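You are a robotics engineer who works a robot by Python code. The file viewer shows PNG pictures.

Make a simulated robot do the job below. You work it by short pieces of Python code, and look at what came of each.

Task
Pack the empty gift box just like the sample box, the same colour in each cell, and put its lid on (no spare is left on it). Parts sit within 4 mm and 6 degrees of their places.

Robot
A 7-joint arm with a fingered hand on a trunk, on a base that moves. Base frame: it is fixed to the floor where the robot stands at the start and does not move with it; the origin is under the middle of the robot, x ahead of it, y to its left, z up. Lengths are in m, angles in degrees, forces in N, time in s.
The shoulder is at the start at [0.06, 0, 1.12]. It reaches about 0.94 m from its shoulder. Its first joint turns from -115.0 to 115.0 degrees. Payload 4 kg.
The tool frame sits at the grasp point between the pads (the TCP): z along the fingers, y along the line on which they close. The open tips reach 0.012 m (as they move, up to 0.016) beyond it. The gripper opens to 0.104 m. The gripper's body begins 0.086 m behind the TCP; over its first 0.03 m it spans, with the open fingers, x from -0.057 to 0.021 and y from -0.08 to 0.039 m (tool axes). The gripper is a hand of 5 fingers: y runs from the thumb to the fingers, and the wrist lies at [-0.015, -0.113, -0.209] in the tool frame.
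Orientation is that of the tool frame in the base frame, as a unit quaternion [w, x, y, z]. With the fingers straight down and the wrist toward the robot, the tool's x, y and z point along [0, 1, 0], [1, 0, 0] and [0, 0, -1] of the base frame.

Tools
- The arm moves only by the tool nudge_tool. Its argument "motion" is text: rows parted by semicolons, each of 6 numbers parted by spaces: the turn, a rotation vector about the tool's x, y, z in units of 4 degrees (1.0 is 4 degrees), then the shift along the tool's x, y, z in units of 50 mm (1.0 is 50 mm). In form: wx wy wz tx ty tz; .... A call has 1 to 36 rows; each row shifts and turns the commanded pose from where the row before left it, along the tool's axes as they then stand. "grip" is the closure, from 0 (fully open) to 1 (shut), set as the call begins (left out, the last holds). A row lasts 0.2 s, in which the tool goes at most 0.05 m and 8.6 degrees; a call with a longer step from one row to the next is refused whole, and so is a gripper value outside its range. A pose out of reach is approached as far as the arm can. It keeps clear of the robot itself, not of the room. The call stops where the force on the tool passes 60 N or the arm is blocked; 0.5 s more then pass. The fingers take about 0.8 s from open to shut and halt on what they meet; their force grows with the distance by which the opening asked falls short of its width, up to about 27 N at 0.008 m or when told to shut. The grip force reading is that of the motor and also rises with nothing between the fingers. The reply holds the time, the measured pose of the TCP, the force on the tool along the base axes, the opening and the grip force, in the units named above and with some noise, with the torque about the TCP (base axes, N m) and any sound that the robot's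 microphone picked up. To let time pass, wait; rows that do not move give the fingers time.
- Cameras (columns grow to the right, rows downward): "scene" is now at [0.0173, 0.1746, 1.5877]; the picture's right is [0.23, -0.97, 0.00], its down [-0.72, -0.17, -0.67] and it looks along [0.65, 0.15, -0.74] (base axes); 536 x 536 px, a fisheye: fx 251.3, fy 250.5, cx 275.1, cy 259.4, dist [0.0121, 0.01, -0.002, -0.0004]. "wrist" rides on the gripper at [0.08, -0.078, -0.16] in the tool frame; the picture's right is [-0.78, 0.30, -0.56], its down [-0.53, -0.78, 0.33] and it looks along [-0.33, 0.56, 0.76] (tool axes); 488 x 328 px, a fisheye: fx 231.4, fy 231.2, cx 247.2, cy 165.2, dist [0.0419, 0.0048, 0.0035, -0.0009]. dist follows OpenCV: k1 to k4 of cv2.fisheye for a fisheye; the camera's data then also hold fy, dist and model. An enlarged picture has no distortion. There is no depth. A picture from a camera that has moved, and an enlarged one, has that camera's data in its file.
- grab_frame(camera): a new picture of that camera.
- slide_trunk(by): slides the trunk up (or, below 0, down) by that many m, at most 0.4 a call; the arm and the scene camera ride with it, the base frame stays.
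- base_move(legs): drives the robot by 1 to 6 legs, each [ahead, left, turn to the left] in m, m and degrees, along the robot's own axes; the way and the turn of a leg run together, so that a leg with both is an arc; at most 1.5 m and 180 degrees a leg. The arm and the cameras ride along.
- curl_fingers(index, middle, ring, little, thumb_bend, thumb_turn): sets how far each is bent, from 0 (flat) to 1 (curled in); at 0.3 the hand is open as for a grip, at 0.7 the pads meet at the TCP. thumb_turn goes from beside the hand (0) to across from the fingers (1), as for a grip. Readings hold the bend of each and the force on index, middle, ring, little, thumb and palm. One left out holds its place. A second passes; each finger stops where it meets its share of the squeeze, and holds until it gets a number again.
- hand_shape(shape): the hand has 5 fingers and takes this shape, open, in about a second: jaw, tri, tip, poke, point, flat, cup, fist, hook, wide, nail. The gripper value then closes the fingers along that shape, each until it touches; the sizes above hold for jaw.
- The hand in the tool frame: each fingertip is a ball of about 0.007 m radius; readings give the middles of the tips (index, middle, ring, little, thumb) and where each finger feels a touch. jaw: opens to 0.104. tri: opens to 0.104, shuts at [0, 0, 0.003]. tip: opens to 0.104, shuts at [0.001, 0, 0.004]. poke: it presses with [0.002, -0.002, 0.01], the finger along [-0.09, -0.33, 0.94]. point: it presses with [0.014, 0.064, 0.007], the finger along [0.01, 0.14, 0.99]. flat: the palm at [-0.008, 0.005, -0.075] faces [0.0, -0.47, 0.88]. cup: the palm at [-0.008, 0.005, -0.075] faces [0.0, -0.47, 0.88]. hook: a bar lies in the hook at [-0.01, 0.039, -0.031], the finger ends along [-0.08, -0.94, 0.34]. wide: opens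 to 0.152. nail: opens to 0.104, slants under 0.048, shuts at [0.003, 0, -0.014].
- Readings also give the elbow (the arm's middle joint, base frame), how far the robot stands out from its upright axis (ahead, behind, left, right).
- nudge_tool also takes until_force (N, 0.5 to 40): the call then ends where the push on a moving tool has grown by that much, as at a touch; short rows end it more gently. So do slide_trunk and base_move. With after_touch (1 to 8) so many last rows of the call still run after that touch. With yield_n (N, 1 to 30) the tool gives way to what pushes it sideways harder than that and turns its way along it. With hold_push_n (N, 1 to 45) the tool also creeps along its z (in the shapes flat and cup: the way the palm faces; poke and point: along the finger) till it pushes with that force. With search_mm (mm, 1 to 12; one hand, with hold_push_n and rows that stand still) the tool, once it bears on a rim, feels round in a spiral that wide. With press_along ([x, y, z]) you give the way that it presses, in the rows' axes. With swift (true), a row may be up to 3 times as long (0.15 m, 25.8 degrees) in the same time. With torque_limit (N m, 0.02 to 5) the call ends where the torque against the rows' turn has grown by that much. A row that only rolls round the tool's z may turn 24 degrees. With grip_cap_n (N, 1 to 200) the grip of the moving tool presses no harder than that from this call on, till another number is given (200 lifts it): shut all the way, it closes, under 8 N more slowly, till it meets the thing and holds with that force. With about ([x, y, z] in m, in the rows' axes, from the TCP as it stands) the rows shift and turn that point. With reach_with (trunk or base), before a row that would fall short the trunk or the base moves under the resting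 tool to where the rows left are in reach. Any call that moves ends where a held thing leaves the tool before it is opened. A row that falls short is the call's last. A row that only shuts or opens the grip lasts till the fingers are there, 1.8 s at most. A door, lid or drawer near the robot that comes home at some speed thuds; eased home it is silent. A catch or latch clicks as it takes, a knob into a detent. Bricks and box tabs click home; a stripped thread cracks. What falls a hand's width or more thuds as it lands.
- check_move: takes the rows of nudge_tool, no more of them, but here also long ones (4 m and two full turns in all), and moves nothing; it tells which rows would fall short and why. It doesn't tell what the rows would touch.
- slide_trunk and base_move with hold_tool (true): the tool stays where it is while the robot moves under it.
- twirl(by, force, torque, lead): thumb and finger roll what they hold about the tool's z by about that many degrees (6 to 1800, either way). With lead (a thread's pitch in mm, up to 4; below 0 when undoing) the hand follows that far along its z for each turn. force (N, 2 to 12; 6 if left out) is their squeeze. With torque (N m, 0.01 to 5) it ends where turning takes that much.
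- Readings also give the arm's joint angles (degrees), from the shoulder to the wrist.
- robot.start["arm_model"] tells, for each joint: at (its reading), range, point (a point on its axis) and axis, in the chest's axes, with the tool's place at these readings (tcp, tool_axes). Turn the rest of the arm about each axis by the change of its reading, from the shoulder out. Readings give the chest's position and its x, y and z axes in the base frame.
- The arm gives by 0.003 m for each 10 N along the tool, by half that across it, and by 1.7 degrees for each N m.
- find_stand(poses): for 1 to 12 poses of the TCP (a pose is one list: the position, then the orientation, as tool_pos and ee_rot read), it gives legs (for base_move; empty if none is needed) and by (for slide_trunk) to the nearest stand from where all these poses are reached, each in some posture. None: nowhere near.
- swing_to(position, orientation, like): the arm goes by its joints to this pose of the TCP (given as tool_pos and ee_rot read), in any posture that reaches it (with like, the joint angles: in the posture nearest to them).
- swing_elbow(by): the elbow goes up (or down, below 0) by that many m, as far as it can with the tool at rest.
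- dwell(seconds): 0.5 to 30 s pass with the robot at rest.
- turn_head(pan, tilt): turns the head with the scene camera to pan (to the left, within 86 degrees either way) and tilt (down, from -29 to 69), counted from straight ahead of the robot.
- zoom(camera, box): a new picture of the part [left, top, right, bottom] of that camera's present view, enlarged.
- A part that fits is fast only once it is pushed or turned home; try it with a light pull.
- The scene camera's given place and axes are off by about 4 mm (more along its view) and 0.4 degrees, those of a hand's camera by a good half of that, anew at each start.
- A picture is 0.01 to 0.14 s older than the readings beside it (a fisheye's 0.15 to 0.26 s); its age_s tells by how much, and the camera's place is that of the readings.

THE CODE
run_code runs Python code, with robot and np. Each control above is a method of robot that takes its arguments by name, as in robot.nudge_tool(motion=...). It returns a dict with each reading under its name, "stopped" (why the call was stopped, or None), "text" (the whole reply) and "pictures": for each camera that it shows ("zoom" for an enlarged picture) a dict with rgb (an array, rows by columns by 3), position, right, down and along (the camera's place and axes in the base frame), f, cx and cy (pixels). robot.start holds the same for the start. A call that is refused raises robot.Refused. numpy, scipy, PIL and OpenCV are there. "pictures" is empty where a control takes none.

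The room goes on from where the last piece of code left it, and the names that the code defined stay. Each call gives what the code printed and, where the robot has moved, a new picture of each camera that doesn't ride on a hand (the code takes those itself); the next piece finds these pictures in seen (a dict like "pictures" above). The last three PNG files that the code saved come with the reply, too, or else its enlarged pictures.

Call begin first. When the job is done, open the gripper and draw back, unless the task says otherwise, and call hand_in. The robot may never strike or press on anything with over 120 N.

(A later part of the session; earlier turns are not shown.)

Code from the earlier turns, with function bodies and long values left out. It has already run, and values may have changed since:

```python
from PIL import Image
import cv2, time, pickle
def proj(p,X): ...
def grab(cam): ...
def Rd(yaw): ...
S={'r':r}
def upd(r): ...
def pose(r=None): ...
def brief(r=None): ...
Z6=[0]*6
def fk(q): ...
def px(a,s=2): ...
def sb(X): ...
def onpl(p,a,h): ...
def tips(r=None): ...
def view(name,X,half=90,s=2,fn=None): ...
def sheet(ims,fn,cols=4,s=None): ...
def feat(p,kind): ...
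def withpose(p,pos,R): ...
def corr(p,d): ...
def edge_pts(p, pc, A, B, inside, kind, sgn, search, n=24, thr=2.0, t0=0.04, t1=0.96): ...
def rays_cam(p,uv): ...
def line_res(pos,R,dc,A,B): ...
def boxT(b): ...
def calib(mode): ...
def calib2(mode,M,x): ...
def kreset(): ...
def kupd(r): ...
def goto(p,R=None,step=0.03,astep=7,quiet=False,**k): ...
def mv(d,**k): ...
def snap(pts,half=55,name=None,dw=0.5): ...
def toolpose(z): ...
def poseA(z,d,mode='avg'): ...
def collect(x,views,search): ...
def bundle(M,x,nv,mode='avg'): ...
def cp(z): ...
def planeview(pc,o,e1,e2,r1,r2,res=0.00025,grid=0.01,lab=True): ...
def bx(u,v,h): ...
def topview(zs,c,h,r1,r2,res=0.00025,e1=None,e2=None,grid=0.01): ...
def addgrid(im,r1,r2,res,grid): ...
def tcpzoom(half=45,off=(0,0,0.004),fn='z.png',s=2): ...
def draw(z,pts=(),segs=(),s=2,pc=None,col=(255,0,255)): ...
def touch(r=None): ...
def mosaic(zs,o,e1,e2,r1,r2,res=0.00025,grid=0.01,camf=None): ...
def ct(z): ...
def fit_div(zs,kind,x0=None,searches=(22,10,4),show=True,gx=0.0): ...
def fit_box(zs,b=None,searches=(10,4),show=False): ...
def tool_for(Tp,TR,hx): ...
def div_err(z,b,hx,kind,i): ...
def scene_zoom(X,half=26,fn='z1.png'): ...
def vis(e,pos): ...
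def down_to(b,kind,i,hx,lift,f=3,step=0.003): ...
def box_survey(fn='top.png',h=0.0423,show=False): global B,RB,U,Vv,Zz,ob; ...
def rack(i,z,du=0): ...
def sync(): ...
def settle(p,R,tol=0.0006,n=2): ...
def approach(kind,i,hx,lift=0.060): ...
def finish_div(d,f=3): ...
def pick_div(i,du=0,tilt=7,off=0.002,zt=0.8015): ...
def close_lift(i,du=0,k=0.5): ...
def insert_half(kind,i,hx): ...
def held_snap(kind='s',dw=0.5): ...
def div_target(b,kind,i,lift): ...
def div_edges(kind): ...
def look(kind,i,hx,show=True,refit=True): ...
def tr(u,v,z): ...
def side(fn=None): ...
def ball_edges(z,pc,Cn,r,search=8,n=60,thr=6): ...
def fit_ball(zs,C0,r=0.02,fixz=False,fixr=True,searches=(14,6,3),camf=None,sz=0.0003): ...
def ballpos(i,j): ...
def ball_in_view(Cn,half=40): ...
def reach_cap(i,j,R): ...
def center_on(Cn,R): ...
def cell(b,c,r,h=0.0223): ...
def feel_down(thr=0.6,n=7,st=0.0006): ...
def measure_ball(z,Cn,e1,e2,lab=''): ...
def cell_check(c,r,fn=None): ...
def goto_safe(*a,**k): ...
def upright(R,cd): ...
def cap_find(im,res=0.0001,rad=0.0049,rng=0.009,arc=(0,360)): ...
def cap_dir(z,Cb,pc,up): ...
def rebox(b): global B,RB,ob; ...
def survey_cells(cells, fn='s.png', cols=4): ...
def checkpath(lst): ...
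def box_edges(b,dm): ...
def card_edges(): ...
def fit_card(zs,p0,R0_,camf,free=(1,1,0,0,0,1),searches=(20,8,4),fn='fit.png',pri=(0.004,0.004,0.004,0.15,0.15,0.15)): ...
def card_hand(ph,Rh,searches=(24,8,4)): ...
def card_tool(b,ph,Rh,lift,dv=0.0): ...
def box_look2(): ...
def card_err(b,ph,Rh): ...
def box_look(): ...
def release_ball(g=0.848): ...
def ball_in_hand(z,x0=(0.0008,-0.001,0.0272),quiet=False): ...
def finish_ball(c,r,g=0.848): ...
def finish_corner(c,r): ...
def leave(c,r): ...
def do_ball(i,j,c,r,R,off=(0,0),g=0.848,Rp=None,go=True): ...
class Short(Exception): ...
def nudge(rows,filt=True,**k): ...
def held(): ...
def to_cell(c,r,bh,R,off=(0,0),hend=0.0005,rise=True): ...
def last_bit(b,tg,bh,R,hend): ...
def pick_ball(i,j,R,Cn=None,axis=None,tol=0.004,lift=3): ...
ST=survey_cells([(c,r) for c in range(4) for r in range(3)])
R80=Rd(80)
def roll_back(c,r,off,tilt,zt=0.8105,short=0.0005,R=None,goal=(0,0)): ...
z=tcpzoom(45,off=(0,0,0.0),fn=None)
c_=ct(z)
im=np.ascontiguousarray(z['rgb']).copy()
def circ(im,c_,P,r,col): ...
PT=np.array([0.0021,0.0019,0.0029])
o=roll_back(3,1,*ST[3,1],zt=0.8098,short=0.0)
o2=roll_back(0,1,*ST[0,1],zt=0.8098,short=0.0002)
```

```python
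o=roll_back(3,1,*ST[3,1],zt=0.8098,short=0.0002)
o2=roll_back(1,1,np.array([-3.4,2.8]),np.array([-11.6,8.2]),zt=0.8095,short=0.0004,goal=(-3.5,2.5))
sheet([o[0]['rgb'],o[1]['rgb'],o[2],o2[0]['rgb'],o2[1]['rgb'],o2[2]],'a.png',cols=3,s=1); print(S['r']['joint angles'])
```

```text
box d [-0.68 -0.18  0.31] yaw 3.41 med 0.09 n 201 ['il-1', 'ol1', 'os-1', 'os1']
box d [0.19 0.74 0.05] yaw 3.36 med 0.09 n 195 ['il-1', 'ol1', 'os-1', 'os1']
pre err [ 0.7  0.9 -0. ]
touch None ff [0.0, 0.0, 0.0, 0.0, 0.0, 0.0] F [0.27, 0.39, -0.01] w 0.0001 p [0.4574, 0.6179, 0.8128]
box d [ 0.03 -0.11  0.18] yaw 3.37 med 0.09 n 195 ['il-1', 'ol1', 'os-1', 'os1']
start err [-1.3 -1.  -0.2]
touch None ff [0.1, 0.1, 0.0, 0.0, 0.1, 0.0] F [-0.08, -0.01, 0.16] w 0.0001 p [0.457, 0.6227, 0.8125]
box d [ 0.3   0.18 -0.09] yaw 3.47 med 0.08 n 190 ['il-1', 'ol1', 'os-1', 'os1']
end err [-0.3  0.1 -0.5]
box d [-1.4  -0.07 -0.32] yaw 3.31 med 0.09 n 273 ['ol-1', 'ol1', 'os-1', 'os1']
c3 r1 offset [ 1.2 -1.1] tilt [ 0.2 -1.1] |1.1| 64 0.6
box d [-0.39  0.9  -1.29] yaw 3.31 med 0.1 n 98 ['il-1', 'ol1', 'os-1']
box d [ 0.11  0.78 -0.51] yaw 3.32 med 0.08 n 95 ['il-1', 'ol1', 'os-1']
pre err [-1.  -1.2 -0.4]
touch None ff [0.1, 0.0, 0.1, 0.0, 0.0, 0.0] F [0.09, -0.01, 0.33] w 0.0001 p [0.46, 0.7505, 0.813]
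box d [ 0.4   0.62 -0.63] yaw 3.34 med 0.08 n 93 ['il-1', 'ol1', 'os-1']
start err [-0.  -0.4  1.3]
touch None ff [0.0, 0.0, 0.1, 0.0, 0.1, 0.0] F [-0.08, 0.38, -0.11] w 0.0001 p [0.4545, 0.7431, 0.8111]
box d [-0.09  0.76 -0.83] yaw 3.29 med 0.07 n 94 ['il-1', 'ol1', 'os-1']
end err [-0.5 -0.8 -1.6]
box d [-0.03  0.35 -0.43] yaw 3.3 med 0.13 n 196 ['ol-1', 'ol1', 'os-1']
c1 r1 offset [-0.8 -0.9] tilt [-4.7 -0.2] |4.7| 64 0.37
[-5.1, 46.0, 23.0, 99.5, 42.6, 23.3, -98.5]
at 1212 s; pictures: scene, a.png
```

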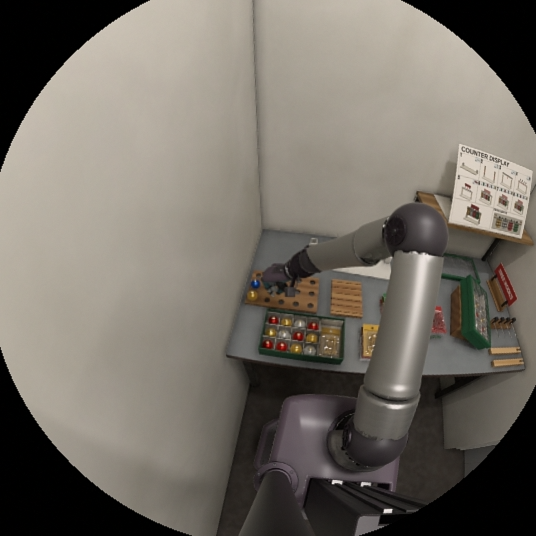

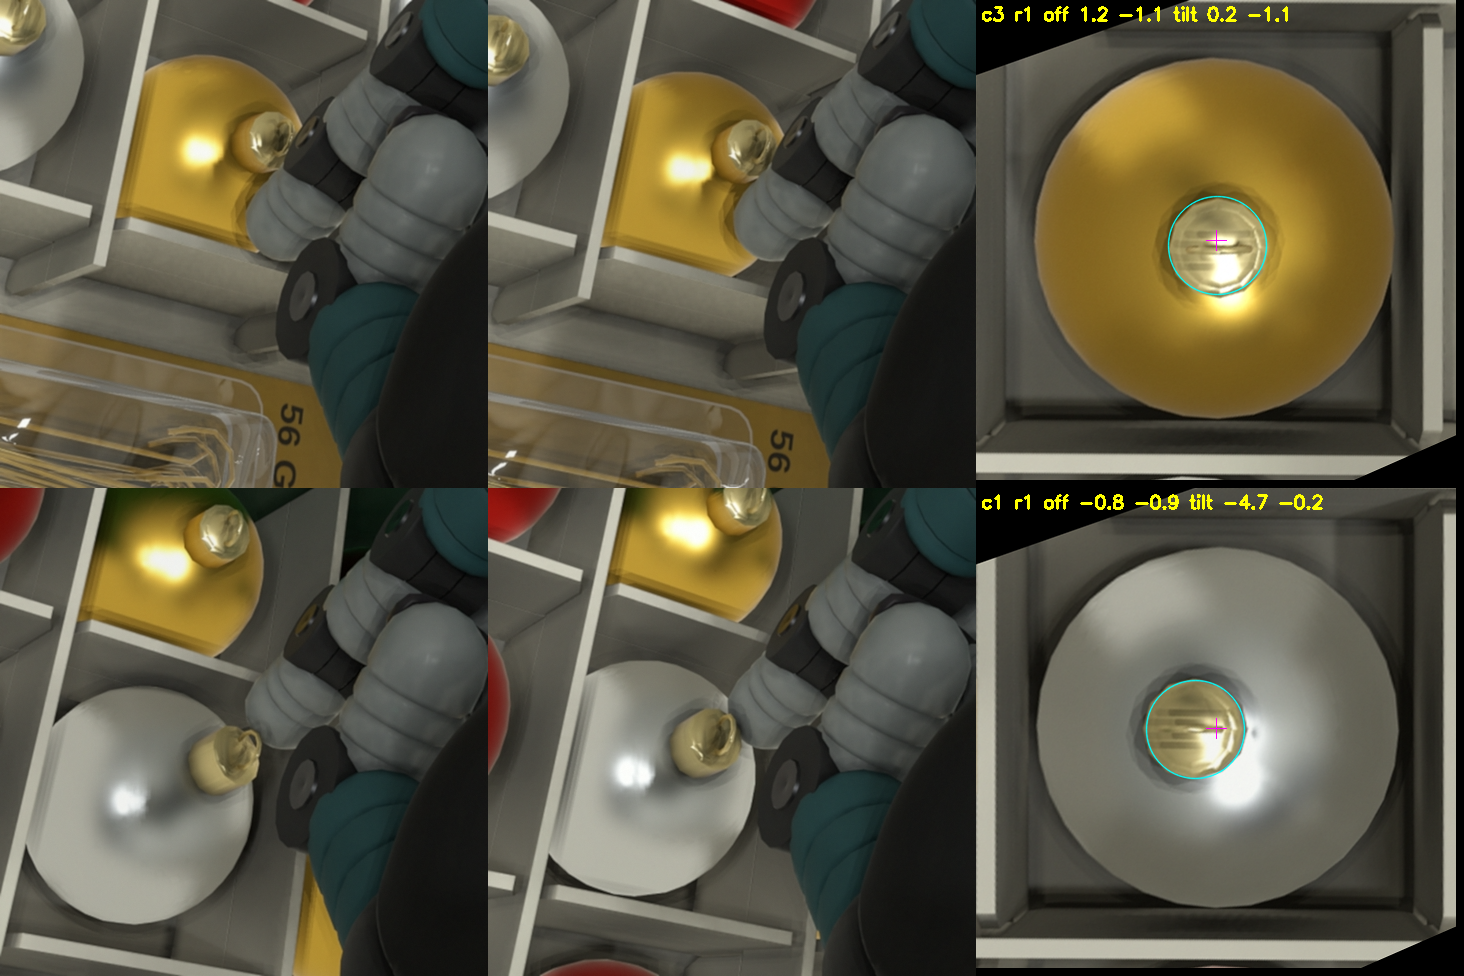

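```python
o2=roll_back(1,1,*ST[1,1],zt=0.8098,short=0.0004)
out=survey_cells([(c,r) for c in range(4) for r in range(3)]); ST.update(out)
```

```text
box d [-0.21 -0.47 -0.47] yaw 3.31 med 0.08 n 96 ['il-1', 'ol1', 'os-1']
box d [ 0.74 -0.11 -0.54] yaw 3.32 med 0.06 n 94 ['il-1', 'ol1', 'os-1']
pre err [-0.  -0.8 -0.2]
touch None ff [0.0, 0.1, 0.0, 0.0, 0.1, 0.1] F [0.16, 0.19, -0.16] w 0.0001 p [0.4456, 0.748, 0.8122]
box d [ 0.63  0.85 -0.41] yaw 3.33 med 0.07 n 92 ['il-1', 'ol1', 'os-1']
start err [ 0.   0.1 -0.6]
touch None ff [0.0, 0.0, 0.0, 0.0, 0.0, 0.0] F [-0.13, -0.1, 0.21] w 0.0001 p [0.4457, 0.7432, 0.8138]
box d [ 0.11  1.28 -0.4 ] yaw 3.32 med 0.1 n 94 ['il-1', 'ol1', 'os-1']
end err [ 0.6 -0.2  1. ]
box d [-1.28  0.48 -0.22] yaw 3.22 med 0.15 n 197 ['ol-1', 'ol1', 'os-1']
c1 r1 offset [ 1.2 -0.5] tilt [0.7 0.7] |0.9| 64 0.6
box d [-0.55  0.31  0.71] yaw 3.3 med 0.16 n 198 ['ol-1', 'ol1', 'os-1']
c0 r0 offset [-0.9  0.7] tilt [1.1 0.7] |1.3| 53 0.39
c0 r1 offset [ 1.7 -1.7] tilt [ 1.6 -0.2] |1.6| 60 0.38
c0 r2 offset [ 2.  -0.3] tilt [0.7 2. ] |2.1| 54 0.39
c1 r0 offset [-0.7  0.7] tilt [ 2.9 -0.7] |3.0| 61 0.4
c1 r1 offset [ 1.2 -0.5] tilt [-0.2  0.7] |0.7| 64 0.39
c1 r2 offset [ 1.  -0.4] tilt [-1.6 -0.7] |1.7| 58 0.31
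box d [-0.05  0.31  0.15] yaw 3.26 med 0.17 n 268 ['ol-1', 'ol1', 'os-1', 'os1']
c2 r0 offset [0.1 0.8] tilt [ 2.5 -1.1] |2.7| 64 0.4
c2 r1 offset [1.5 0.2] tilt [ 0.2 -1.1] |1.1| 57 0.3
c2 r2 offset [0.9 0.3] tilt [-0.7 -2.5] |2.6| 64 0.36
c3 r0 offset [-1.6  0.4] tilt [ 1.1 -0.2] |1.1| 63 0.47
c3 r1 offset [ 1.3 -1.1] tilt [ 0.2 -1.1] |1.1| 64 0.35
c3 r2 offset [ 1.6 -2.5] tilt [-0.2  0.2] |0.3| 55 0.3
at 1235 s; pictures: scene, s.png
```

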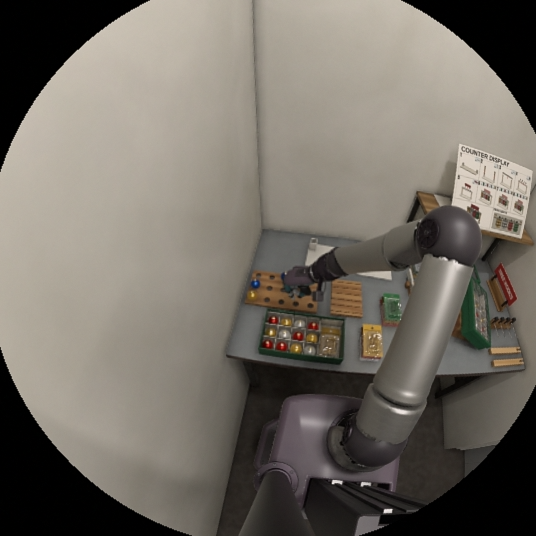

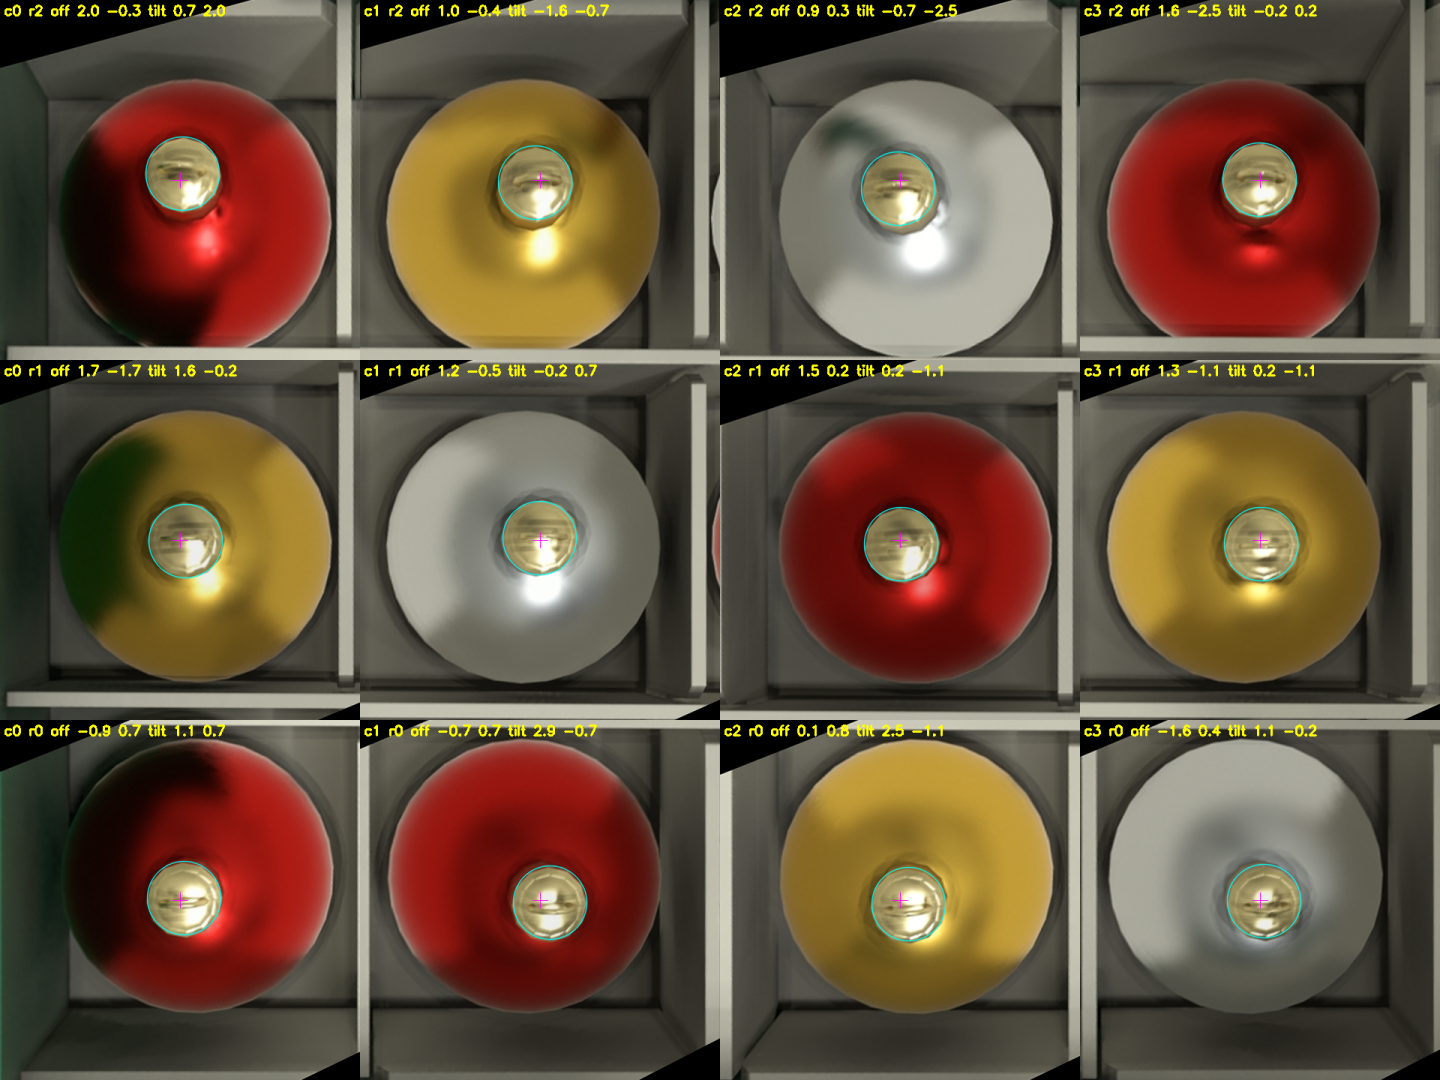

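```python
goto([0.52,0.70,1.0],R80)
scene_zoom([0.9,-0.05,0.8],70,'a.png')
print(S['r']['text'])
```

```text
t1236 p [0.521  0.6994 0.9989] yaw 80.0 z [-0.002 -0.002 -1.   ] F [-0.2, 0.5, -0.3] T [0.03, 0.04, 0.03] w 0.0001 gf 0.1 ff [0.0, 0.0, 0.0, 0.1, 0.0, 0.0] stop None
time: 1236.5
tool_pos: [0.521, 0.6994, 0.9989]
ee_rot: [-0.001, 0.087, 0.996, -0.001]
wrist_force: [-0.2, 0.5, -0.3]
torque: [0.03, 0.04, 0.03]
gripper_width: 0.0001
gripper_force: 0.1
shape: poke
bend: [0.71, 0.93, 0.95, 0.96, 1.0, 1.0]
finger forces: [0.0, 0.0, 0.0, 0.1, 0.0, 0.0]
fingertips: [[0.0017, 0.0011, 0.003], [-0.0083, -0.0042, -0.0476], [-0.0253, -0.0066, -0.0551], [-0.0368, -0.008, -0.0621], [0.0059, -0.0037, -0.0408]]
joint angles: [5.8, 25.5, 20.8, 107.1, 40.1, 41.2, -97.0]
elbow: [0.2679, 0.4888, 1.4365]
joints allow a turn about the tool's z of: [50.0, -160.0]
trunk travel left (down, up): [-0.701, 0.289]
robot x, y, heading: [0.0565, 0.5023, 0.3]
stands out: [0.53, 0.276, 0.276, 0.276]
chest position: [0.0589, 0.5046, 1.121]
chest axes: [[1.0, 0.0033, -0.0014], [-0.0033, 1.0, -0.0009], [0.0014, 0.0009, 1.0]]
head pan, tilt: [13.1, 48.1]
at 1237 s; pictures: scene, a.png
```

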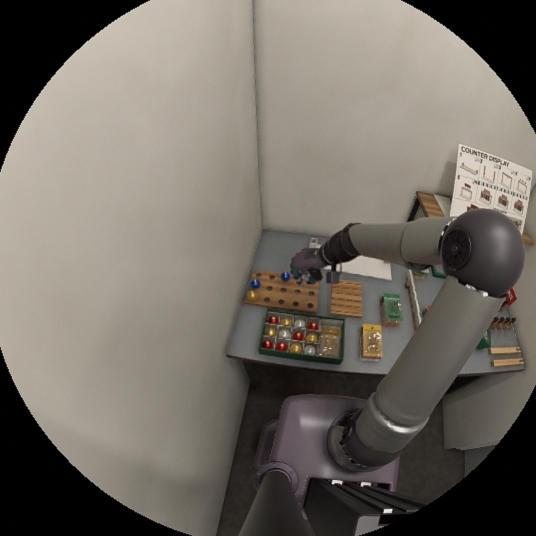

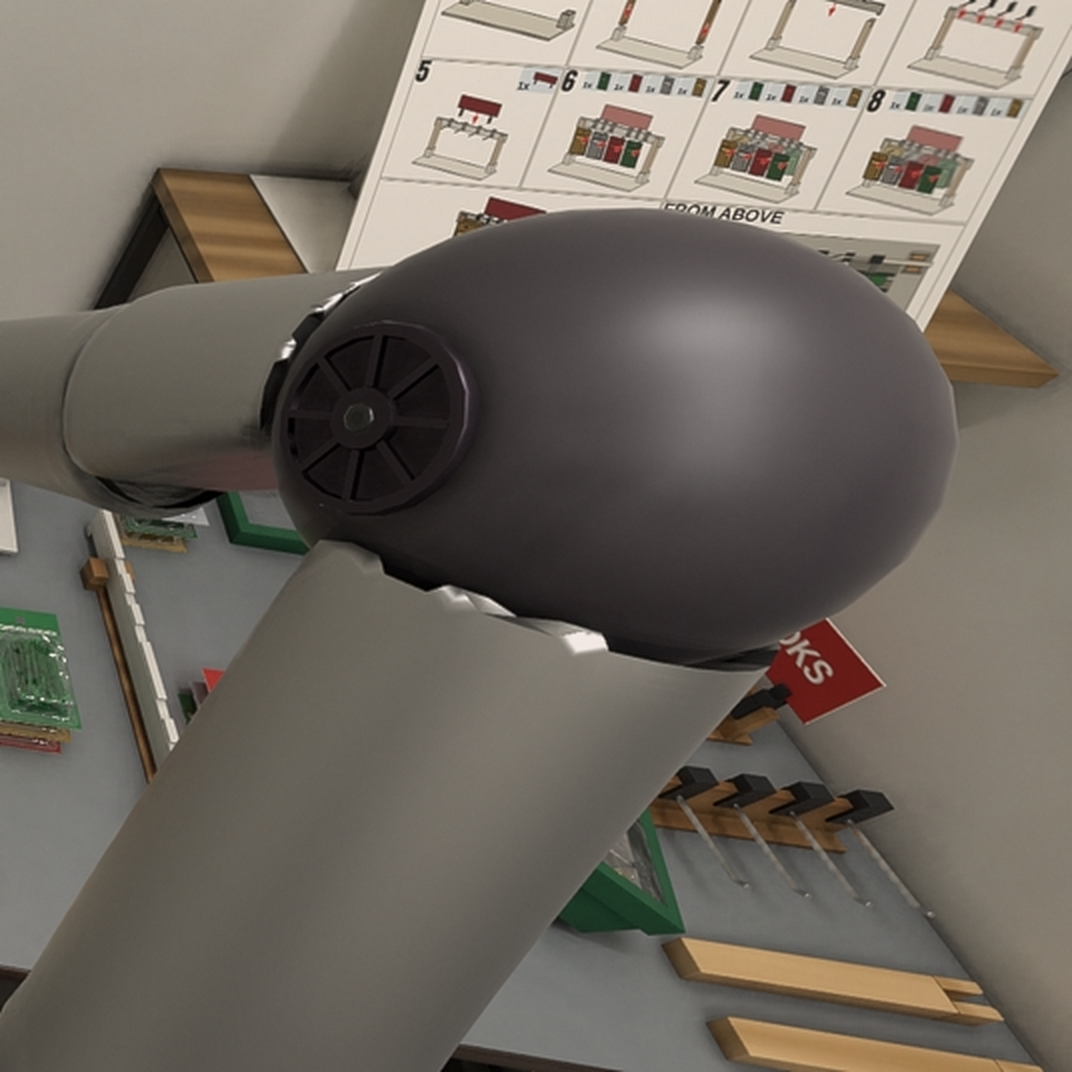

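```python
r=robot.base_move(legs=[[0,-0.35,0]],hold_tool=True); upd(r); kreset(); print(r['text'])
r=robot.turn_head(pan=-20,tilt=40); upd(r); kreset()
z1=scene_zoom([0.9,-0.05,0.85],85,'a.png')
z2=scene_zoom([0.95,-0.05,0.78],45,'b.png')
```

```text
time: 1244.1
tool_pos: [0.5211, 0.6941, 0.9992]
ee_rot: [-0.002, 0.085, 0.996, 0.0]
wrist_force: [-0.7, -0.3, -0.3]
torque: [0.0, 0.0, 0.0]
gripper_width: 0.0001
gripper_force: 0.0
shape: poke
bend: [0.71, 0.93, 0.95, 0.96, 1.0, 1.0]
finger forces: [0.0, 0.0, 0.1, 0.0, 0.0, 0.1]
fingertips: [[0.0017, 0.0011, 0.003], [-0.0083, -0.0042, -0.0476], [-0.0253, -0.0066, -0.0551], [-0.0368, -0.008, -0.0621], [0.0059, -0.0037, -0.0408]]
joint angles: [-43.3, 49.2, 7.0, 64.7, 24.1, 37.1, -49.2]
elbow: [0.3099, 0.332, 1.351]
trunk travel left (down, up): [-0.701, 0.289]
robot x, y, heading: [0.058, 0.1472, 0.2]
stands out: [0.53, 0.276, 0.588, 0.276]
chest position: [0.0587, 0.1502, 1.1213]
chest axes: [[1.0, 0.0032, -0.0014], [-0.0032, 1.0, -0.0021], [0.0014, 0.0021, 1.0]]
head pan, tilt: [13.1, 48.1]
at 1246 s; pictures: scene, a.png, b.png
```

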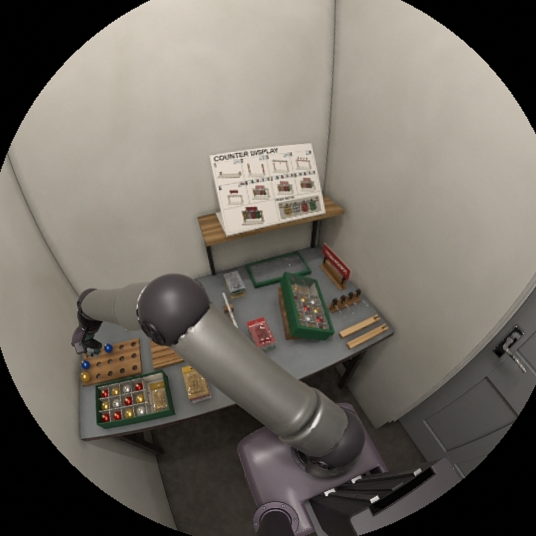

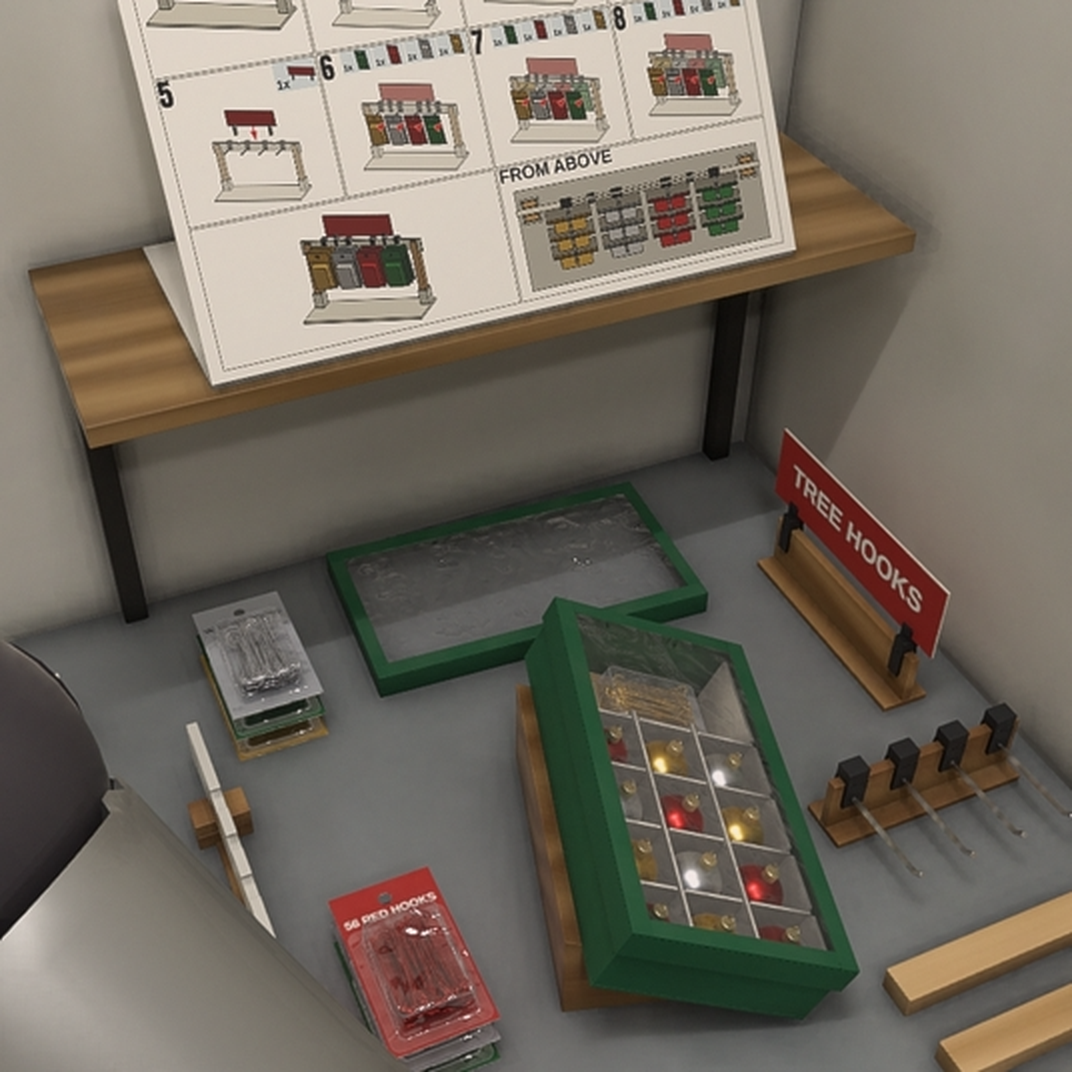

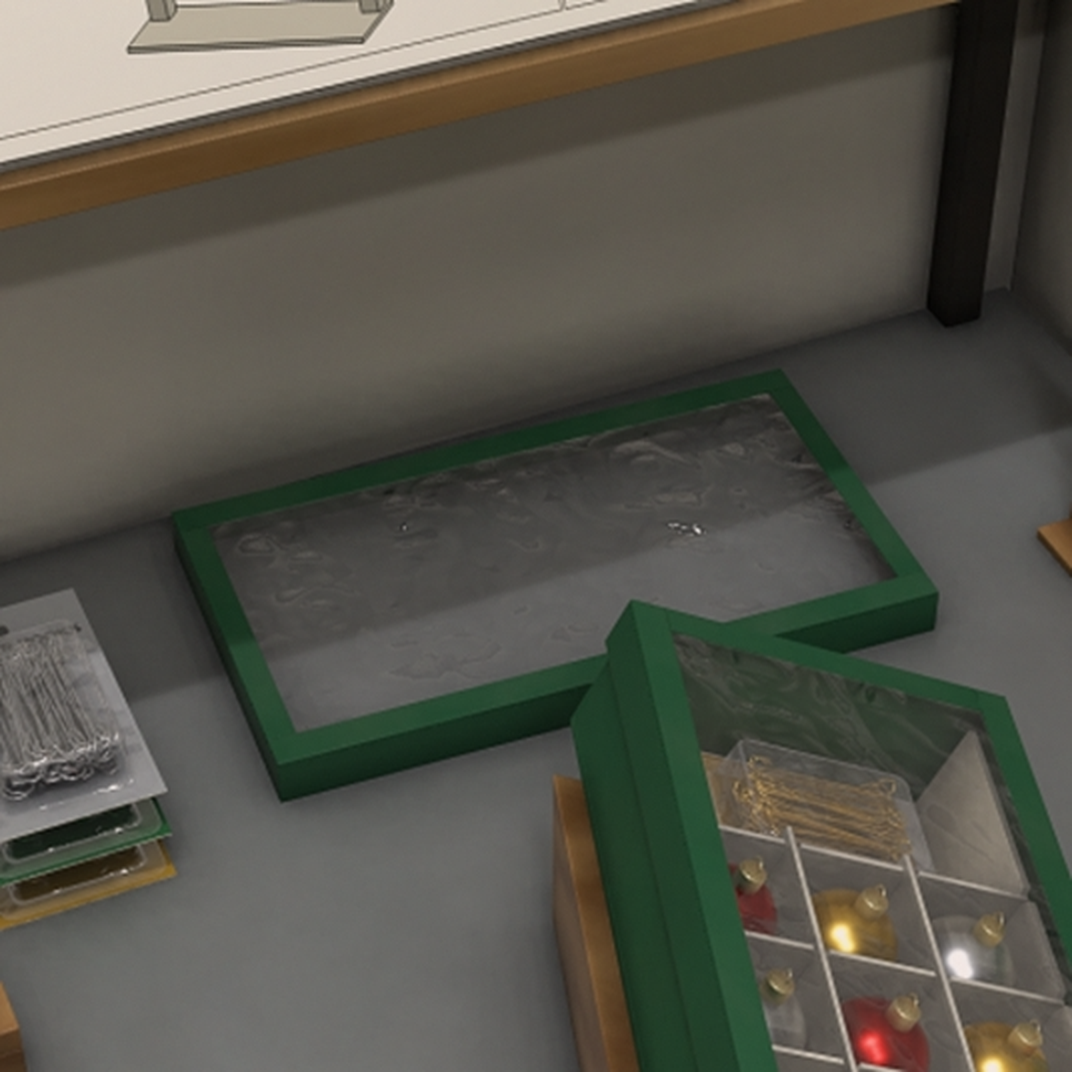

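```python
sc=grab('scene'); print(sc['position'])
print(checkpath([(np.array([0.50,0.55,1.25]),Rd(110))]))
```

```text
[0.081  0.2754 1.6009]
4 every row is in reach
fingertips at the last pose, as now bent (base frame): [[0.496, 0.551, 1.247], [0.507, 0.55, 1.297], [0.524, 0.553, 1.305], [0.536, 0.555, 1.312], [0.494, 0.546, 1.291]]
None
at 1246 s; pictures: scene
```

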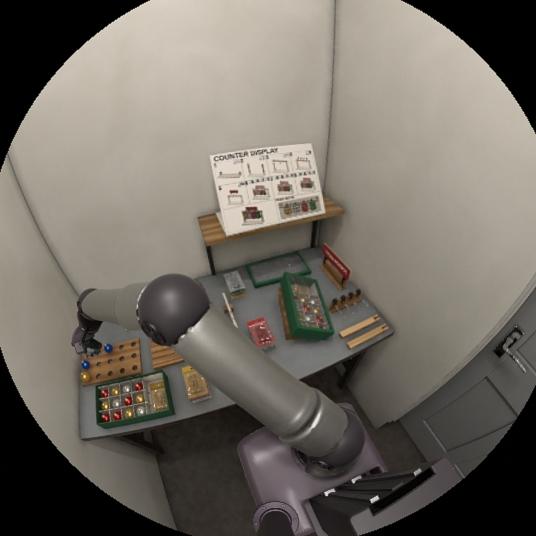

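```python
goto([0.50,0.58,1.28],Rd(115))
r=robot.turn_head(pan=25,tilt=30); upd(r); kreset()
r=upd(robot.hand_shape(shape='wide')); r=nudge([Z6]*4,grip=0.0,grip_cap_n=200); print(r['bend'],r['fingertips'],r['gripper_width'],r['joint angles'])
def sideview(x0=0.0):
    p,R=pose(); z=scene_zoom(p+R@np.array([0,0.01,-0.04]),70,'z1.png')
    im=planeview(z,p+R@np.array([x0,0,0]),R[:,1],-R[:,2],(-0.11,0.13),(-0.02,0.12),0.0002,0.01)
    for t in S['r']['fingertips']:
        X=p+R@np.array(t); d=X-z['position']; s=((p+R@np.array([x0,0,0])-z['position'])@R[:,0])/(d@R[:,0]); Y=R.T@(z['position']+s*d-p)
        cv2.circle(im,(int((Y[1]+0.11)/0.0002),int((0.12+Y[2])/0.0002)),35,(255,255,0),1)
    return im
im=sideview(); Image.fromarray(im).save('a.png')
```

```text
t1248 p [0.4974 0.5817 1.2785] yaw 115.0 z [ 0.002  0.    -1.   ] F [0.2, 0.3, 0.1] T [0.02, 0.01, 0.02] w 0.0001 gf 0.1 ff [0.0, 0.0, 0.0, 0.0, 0.0, 0.0] stop None
[0.14, 0.16, 0.13, 0.0, 0.0, 1.0] [[0.0062, 0.0829, -0.0132], [-0.0112, 0.0825, -0.0132], [-0.0279, 0.0827, -0.0161], [-0.0457, 0.0787, -0.039], [0.0001, -0.0842, -0.0151]] 0.1511 [-29.9, 38.2, 19.1, 37.5, 22.8, 92.3, -67.3]
at 1252 s; pictures: scene, z1.png, a.png
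```

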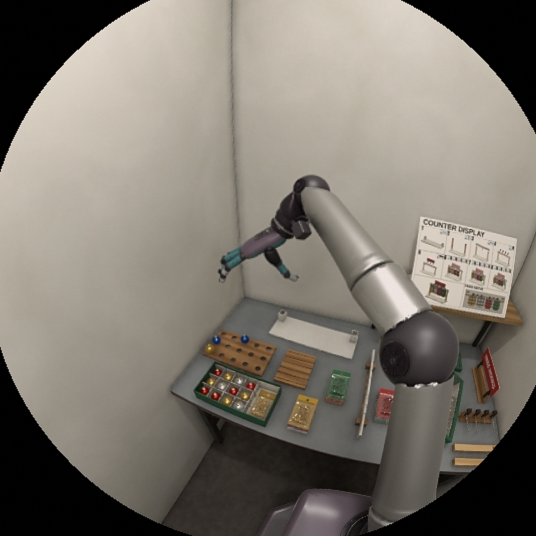

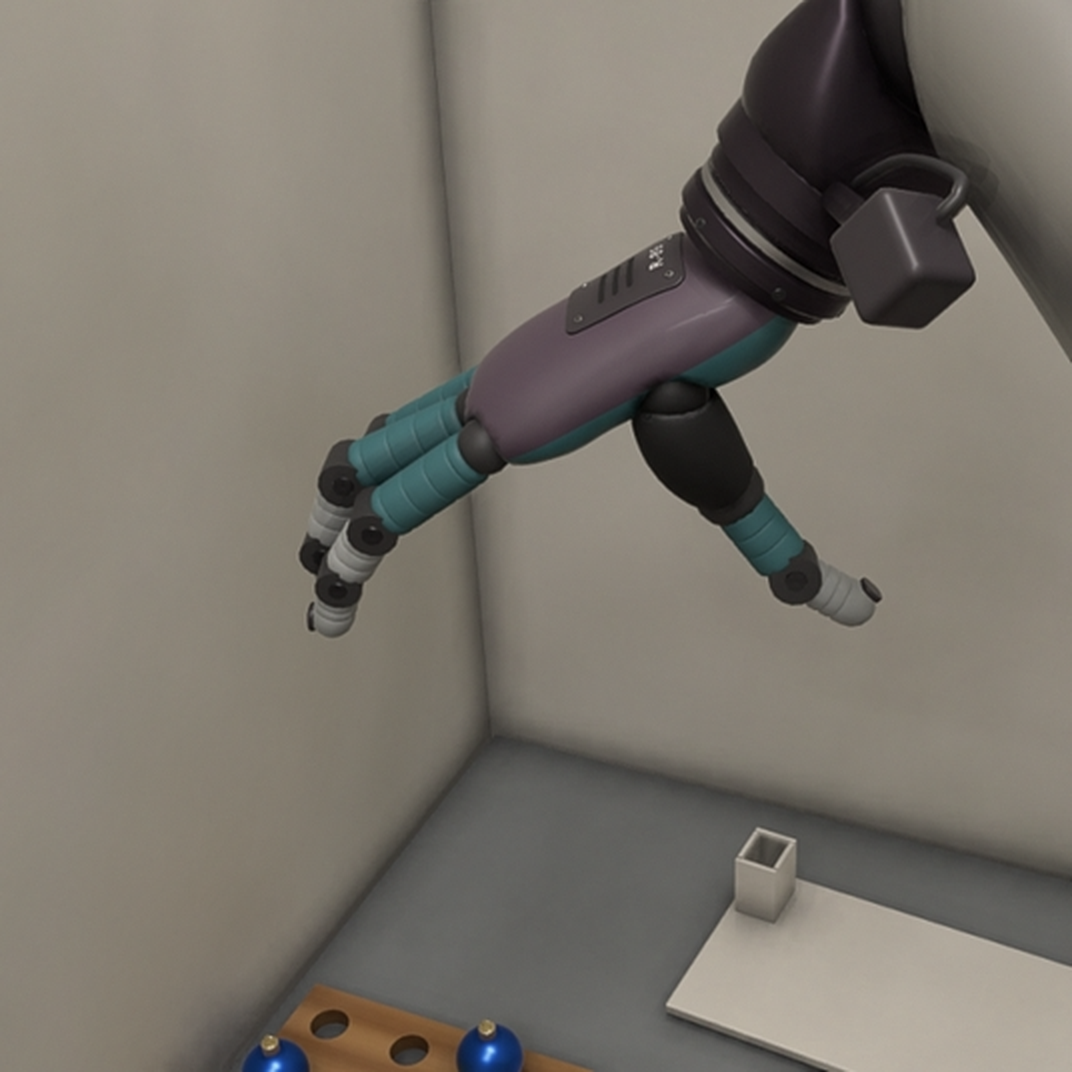

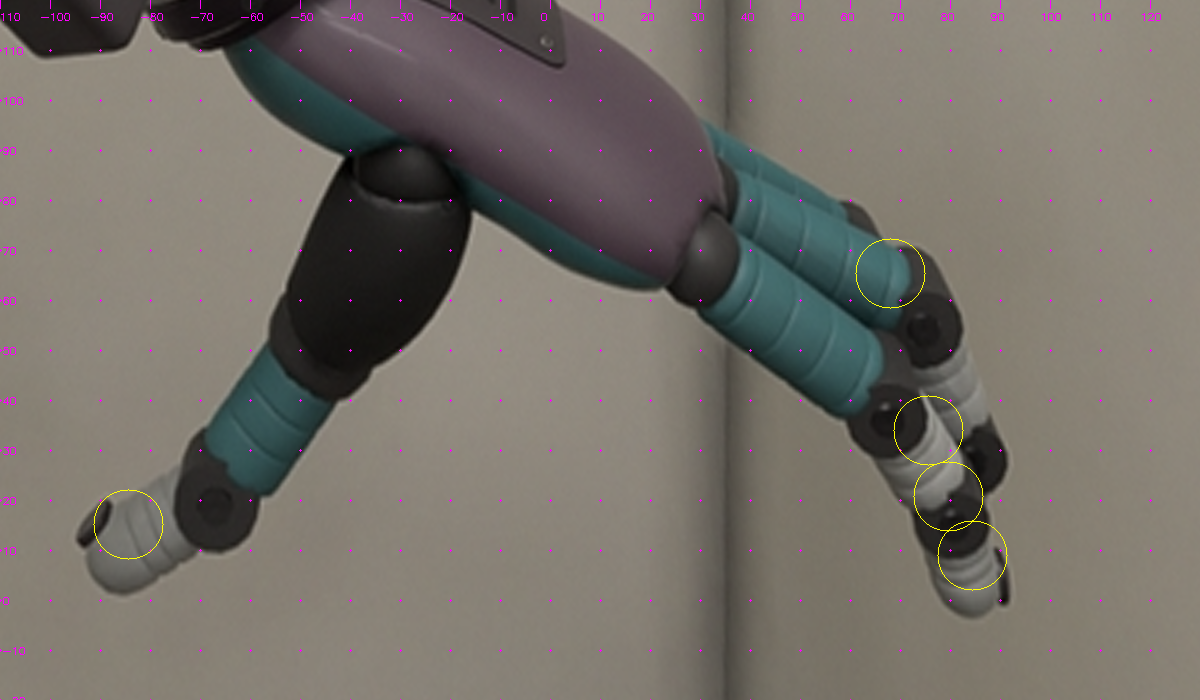

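```python
ims=[]
for fb,tb in ((0.1,None),(0.05,0.0),(0.0,0.1),(0.15,0.2),(0.2,0.3)):
    kw=dict(index=fb,middle=fb,ring=fb)
    if tb is not None: kw.update(thumb_bend=tb,thumb_turn=1.0)
    r=upd(robot.curl_fingers(**kw)); r=upd(robot.dwell(seconds=0.5)); print(fb,tb,r['bend'],r['fingertips'])
    im=np.ascontiguousarray(sideview()); cv2.putText(im,'f %s t %s'%(fb,tb),(450,600),0,1.5,(255,255,0),2); ims.append(im)
sheet(ims,'a.png',cols=2,s=0.6)
```

```text
0.1 None [0.09, 0.1, 0.1, 0.0, 0.0, 1.0] [[0.011, 0.085, -0.013], [-0.0113, 0.0922, -0.0072], [-0.0316, 0.0856, -0.0136], [-0.0457, 0.0787, -0.039], [0.0001, -0.0842, -0.0151]]
0.05 0.0 [0.04, 0.05, 0.05, 0.0, 0.02, 0.95] [[0.0113, 0.0904, -0.0164], [-0.0111, 0.1003, -0.0118], [-0.0323, 0.092, -0.0184], [-0.0457, 0.0787, -0.039], [0.002, -0.0778, -0.0074]]
0.0 0.1 [0.0, 0.0, 0.0, 0.0, 0.13, 0.95] [[0.0123, 0.0963, -0.0241], [-0.0116, 0.1061, -0.0194], [-0.0327, 0.0982, -0.0246], [-0.0457, 0.0787, -0.039], [0.0008, -0.0736, -0.0045]]
0.15 0.2 [0.15, 0.15, 0.15, 0.0, 0.25, 0.98] [[0.009, 0.0794, -0.0079], [-0.0111, 0.0846, -0.0028], [-0.0296, 0.0801, -0.0091], [-0.0457, 0.0787, -0.039], [0.0004, -0.0681, -0.0026]]
0.2 0.3 [0.21, 0.2, 0.2, 0.0, 0.34, 0.99] [[0.0082, 0.0719, -0.0035], [-0.0117, 0.0752, -0.0002], [-0.0291, 0.0738, -0.0056], [-0.0457, 0.0787, -0.039], [0.0002, -0.0601, 0.0008]]
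at 1260 s; pictures: scene, z1.png, a.png
```

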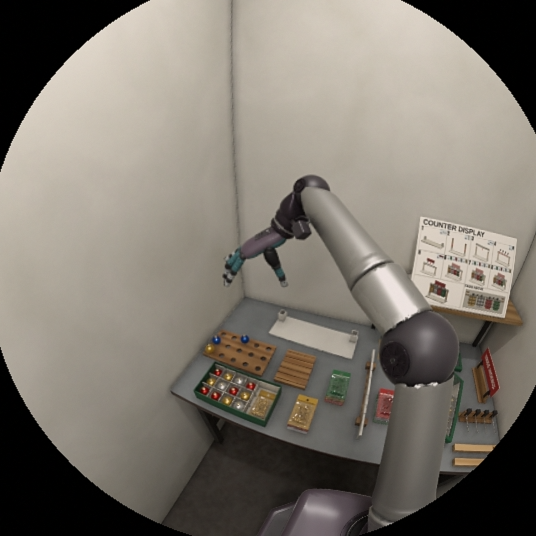

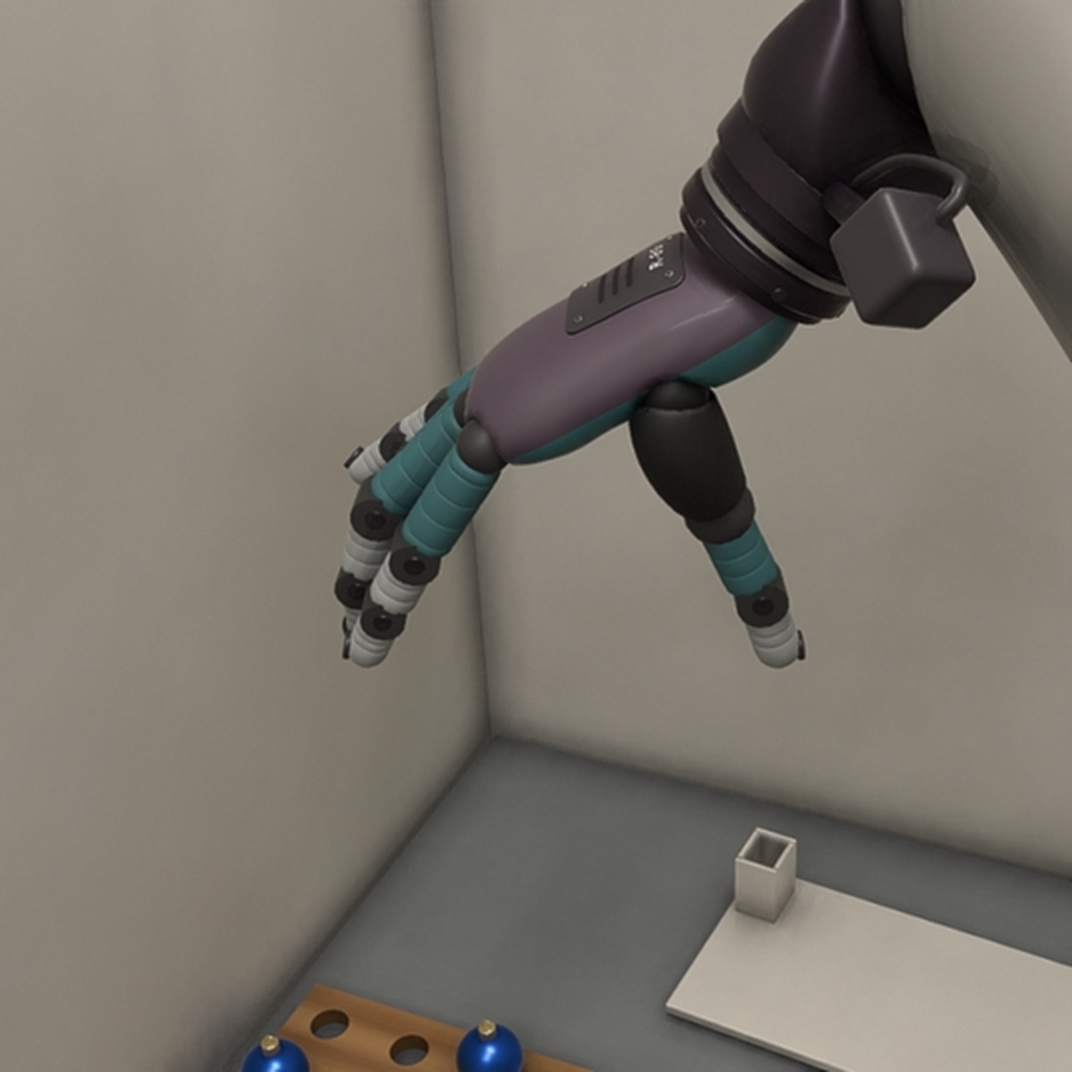

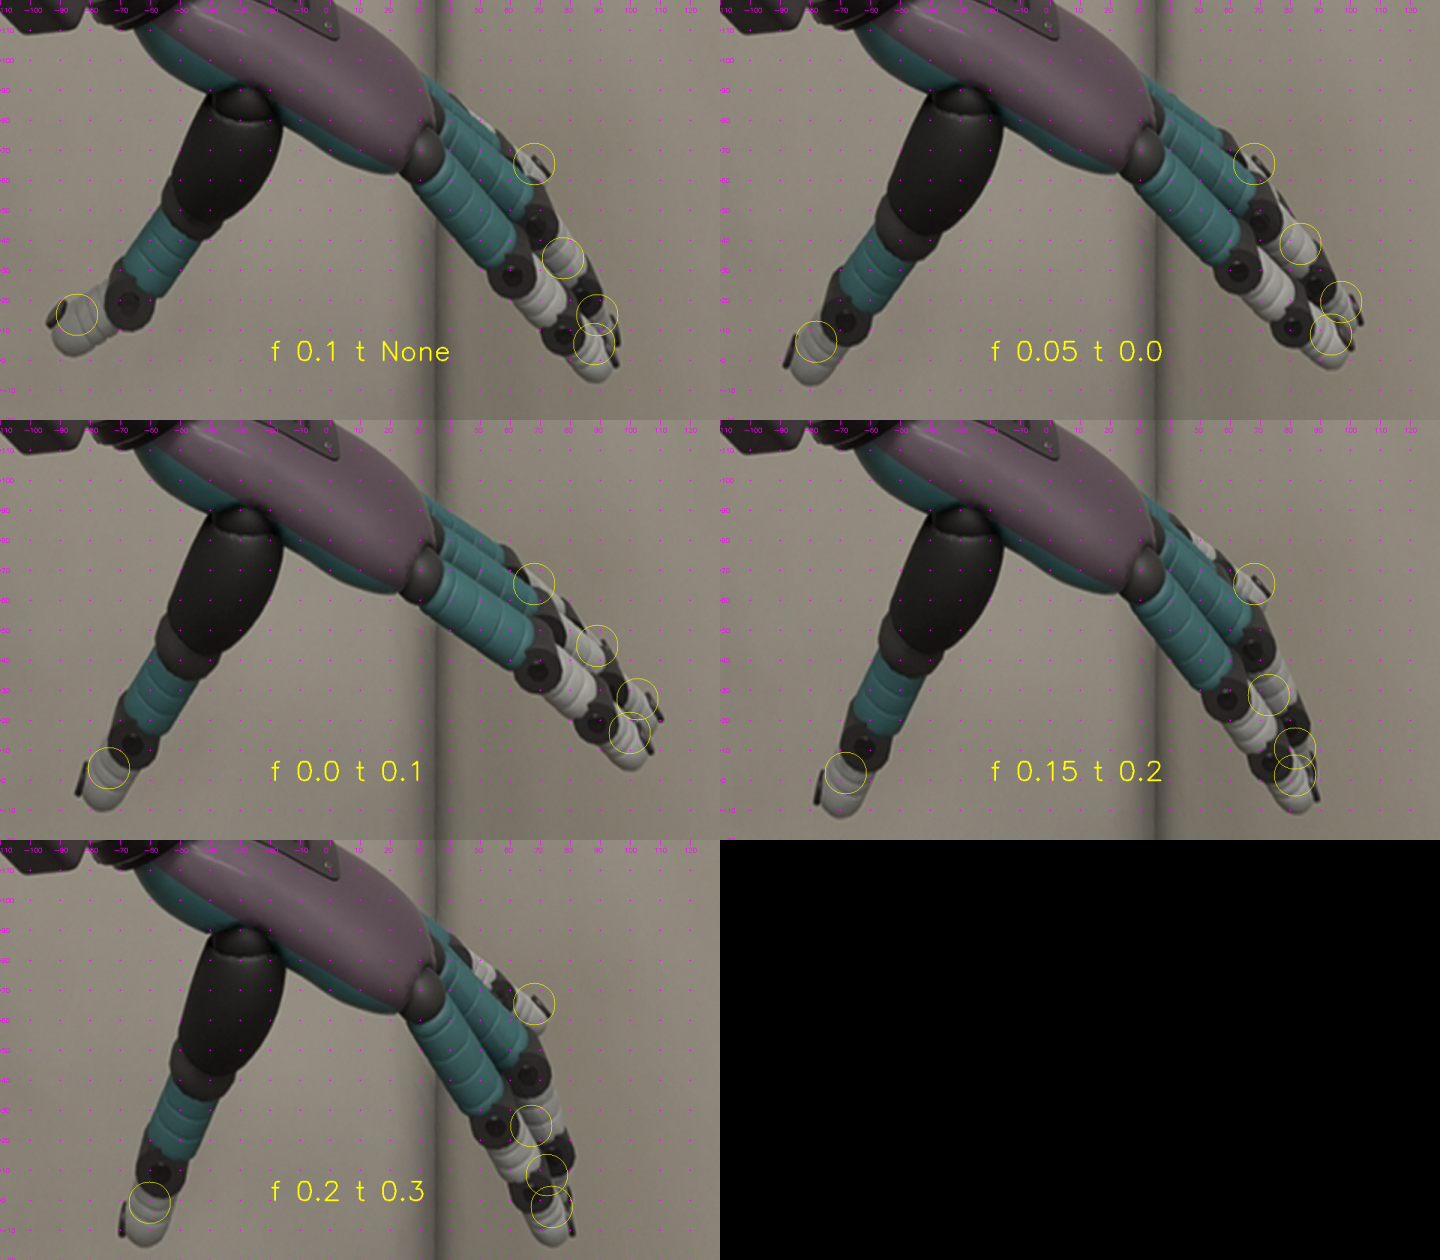

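```python
VA=(z1,z2)
r=upd(robot.curl_fingers(index=0,middle=0.0,ring=0,little=0,thumb_bend=0,thumb_turn=1))
goto([0.50,0.60,1.10],Rd(60),quiet=True)
r=robot.base_move(legs=[[0,-0.10,0],[0.08,0,0]]); upd(r); kreset(); print(r['text'])
r=robot.turn_head(pan=-12,tilt=35); upd(r); kreset()
r=robot.slide_trunk(by=-0.15,hold_tool=True); upd(r); kreset(); brief(); print(r['joint angles'],r['chest position'])
VB=(scene_zoom([0.9,-0.05,0.9],110,'a.png'),scene_zoom([0.95,-0.05,0.78],50,'b.png'))
```

```text
time: 1265.7
tool_pos: [0.5821, 0.4992, 1.1021]
ee_rot: [0.0, 0.258, 0.966, 0.002]
wrist_force: [-0.2, -0.5, -1.0]
torque: [-0.01, -0.01, -0.03]
gripper_width: 0.1615
gripper_force: 0.0
shape: fingers
bend: [0.0, 0.0, 0.0, 0.0, 0.04, 0.98]
finger forces: [0.0, 0.0, 0.0, 0.1, 0.0, 0.1]
fingertips: [[0.0119, 0.0974, -0.0251], [-0.0111, 0.1056, -0.0187], [-0.0329, 0.0977, -0.0242], [-0.0541, 0.0762, -0.0357], [0.0022, -0.0792, -0.0082]]
joint angles: [-44.4, 26.1, 0.9, 84.7, 15.4, 34.0, -24.6]
elbow: [0.3098, 0.1556, 1.4362]
trunk travel left (down, up): [-0.702, 0.288]
robot x, y, heading: [0.14, 0.0498, 0.1]
stands out: [0.54, 0.276, 0.551, 0.276]
chest position: [0.1409, 0.051, 1.1217]
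chest axes: [[1.0, 0.0031, -0.0014], [-0.0031, 1.0, -0.0018], [0.0014, 0.0018, 1.0]]
head pan, tilt: [25.0, 30.0]
t1270 p [0.5833 0.4994 1.1031] yaw 60.1 z [ 0.002  0.001 -1.   ] F [0.4, -0.1, -0.9] T [0.0, -0.02, -0.02] w 0.1615 gf 0.0 ff [0.0, 0.0, 0.0, 0.1, 0.0, 0.0] stop None
[-46.3, 22.1, -1.8, 65.2, 11.7, 56.9, -18.1] [0.1412, 0.0518, 0.9725]
at 1270 s; pictures: scene, a.png, b.png
```

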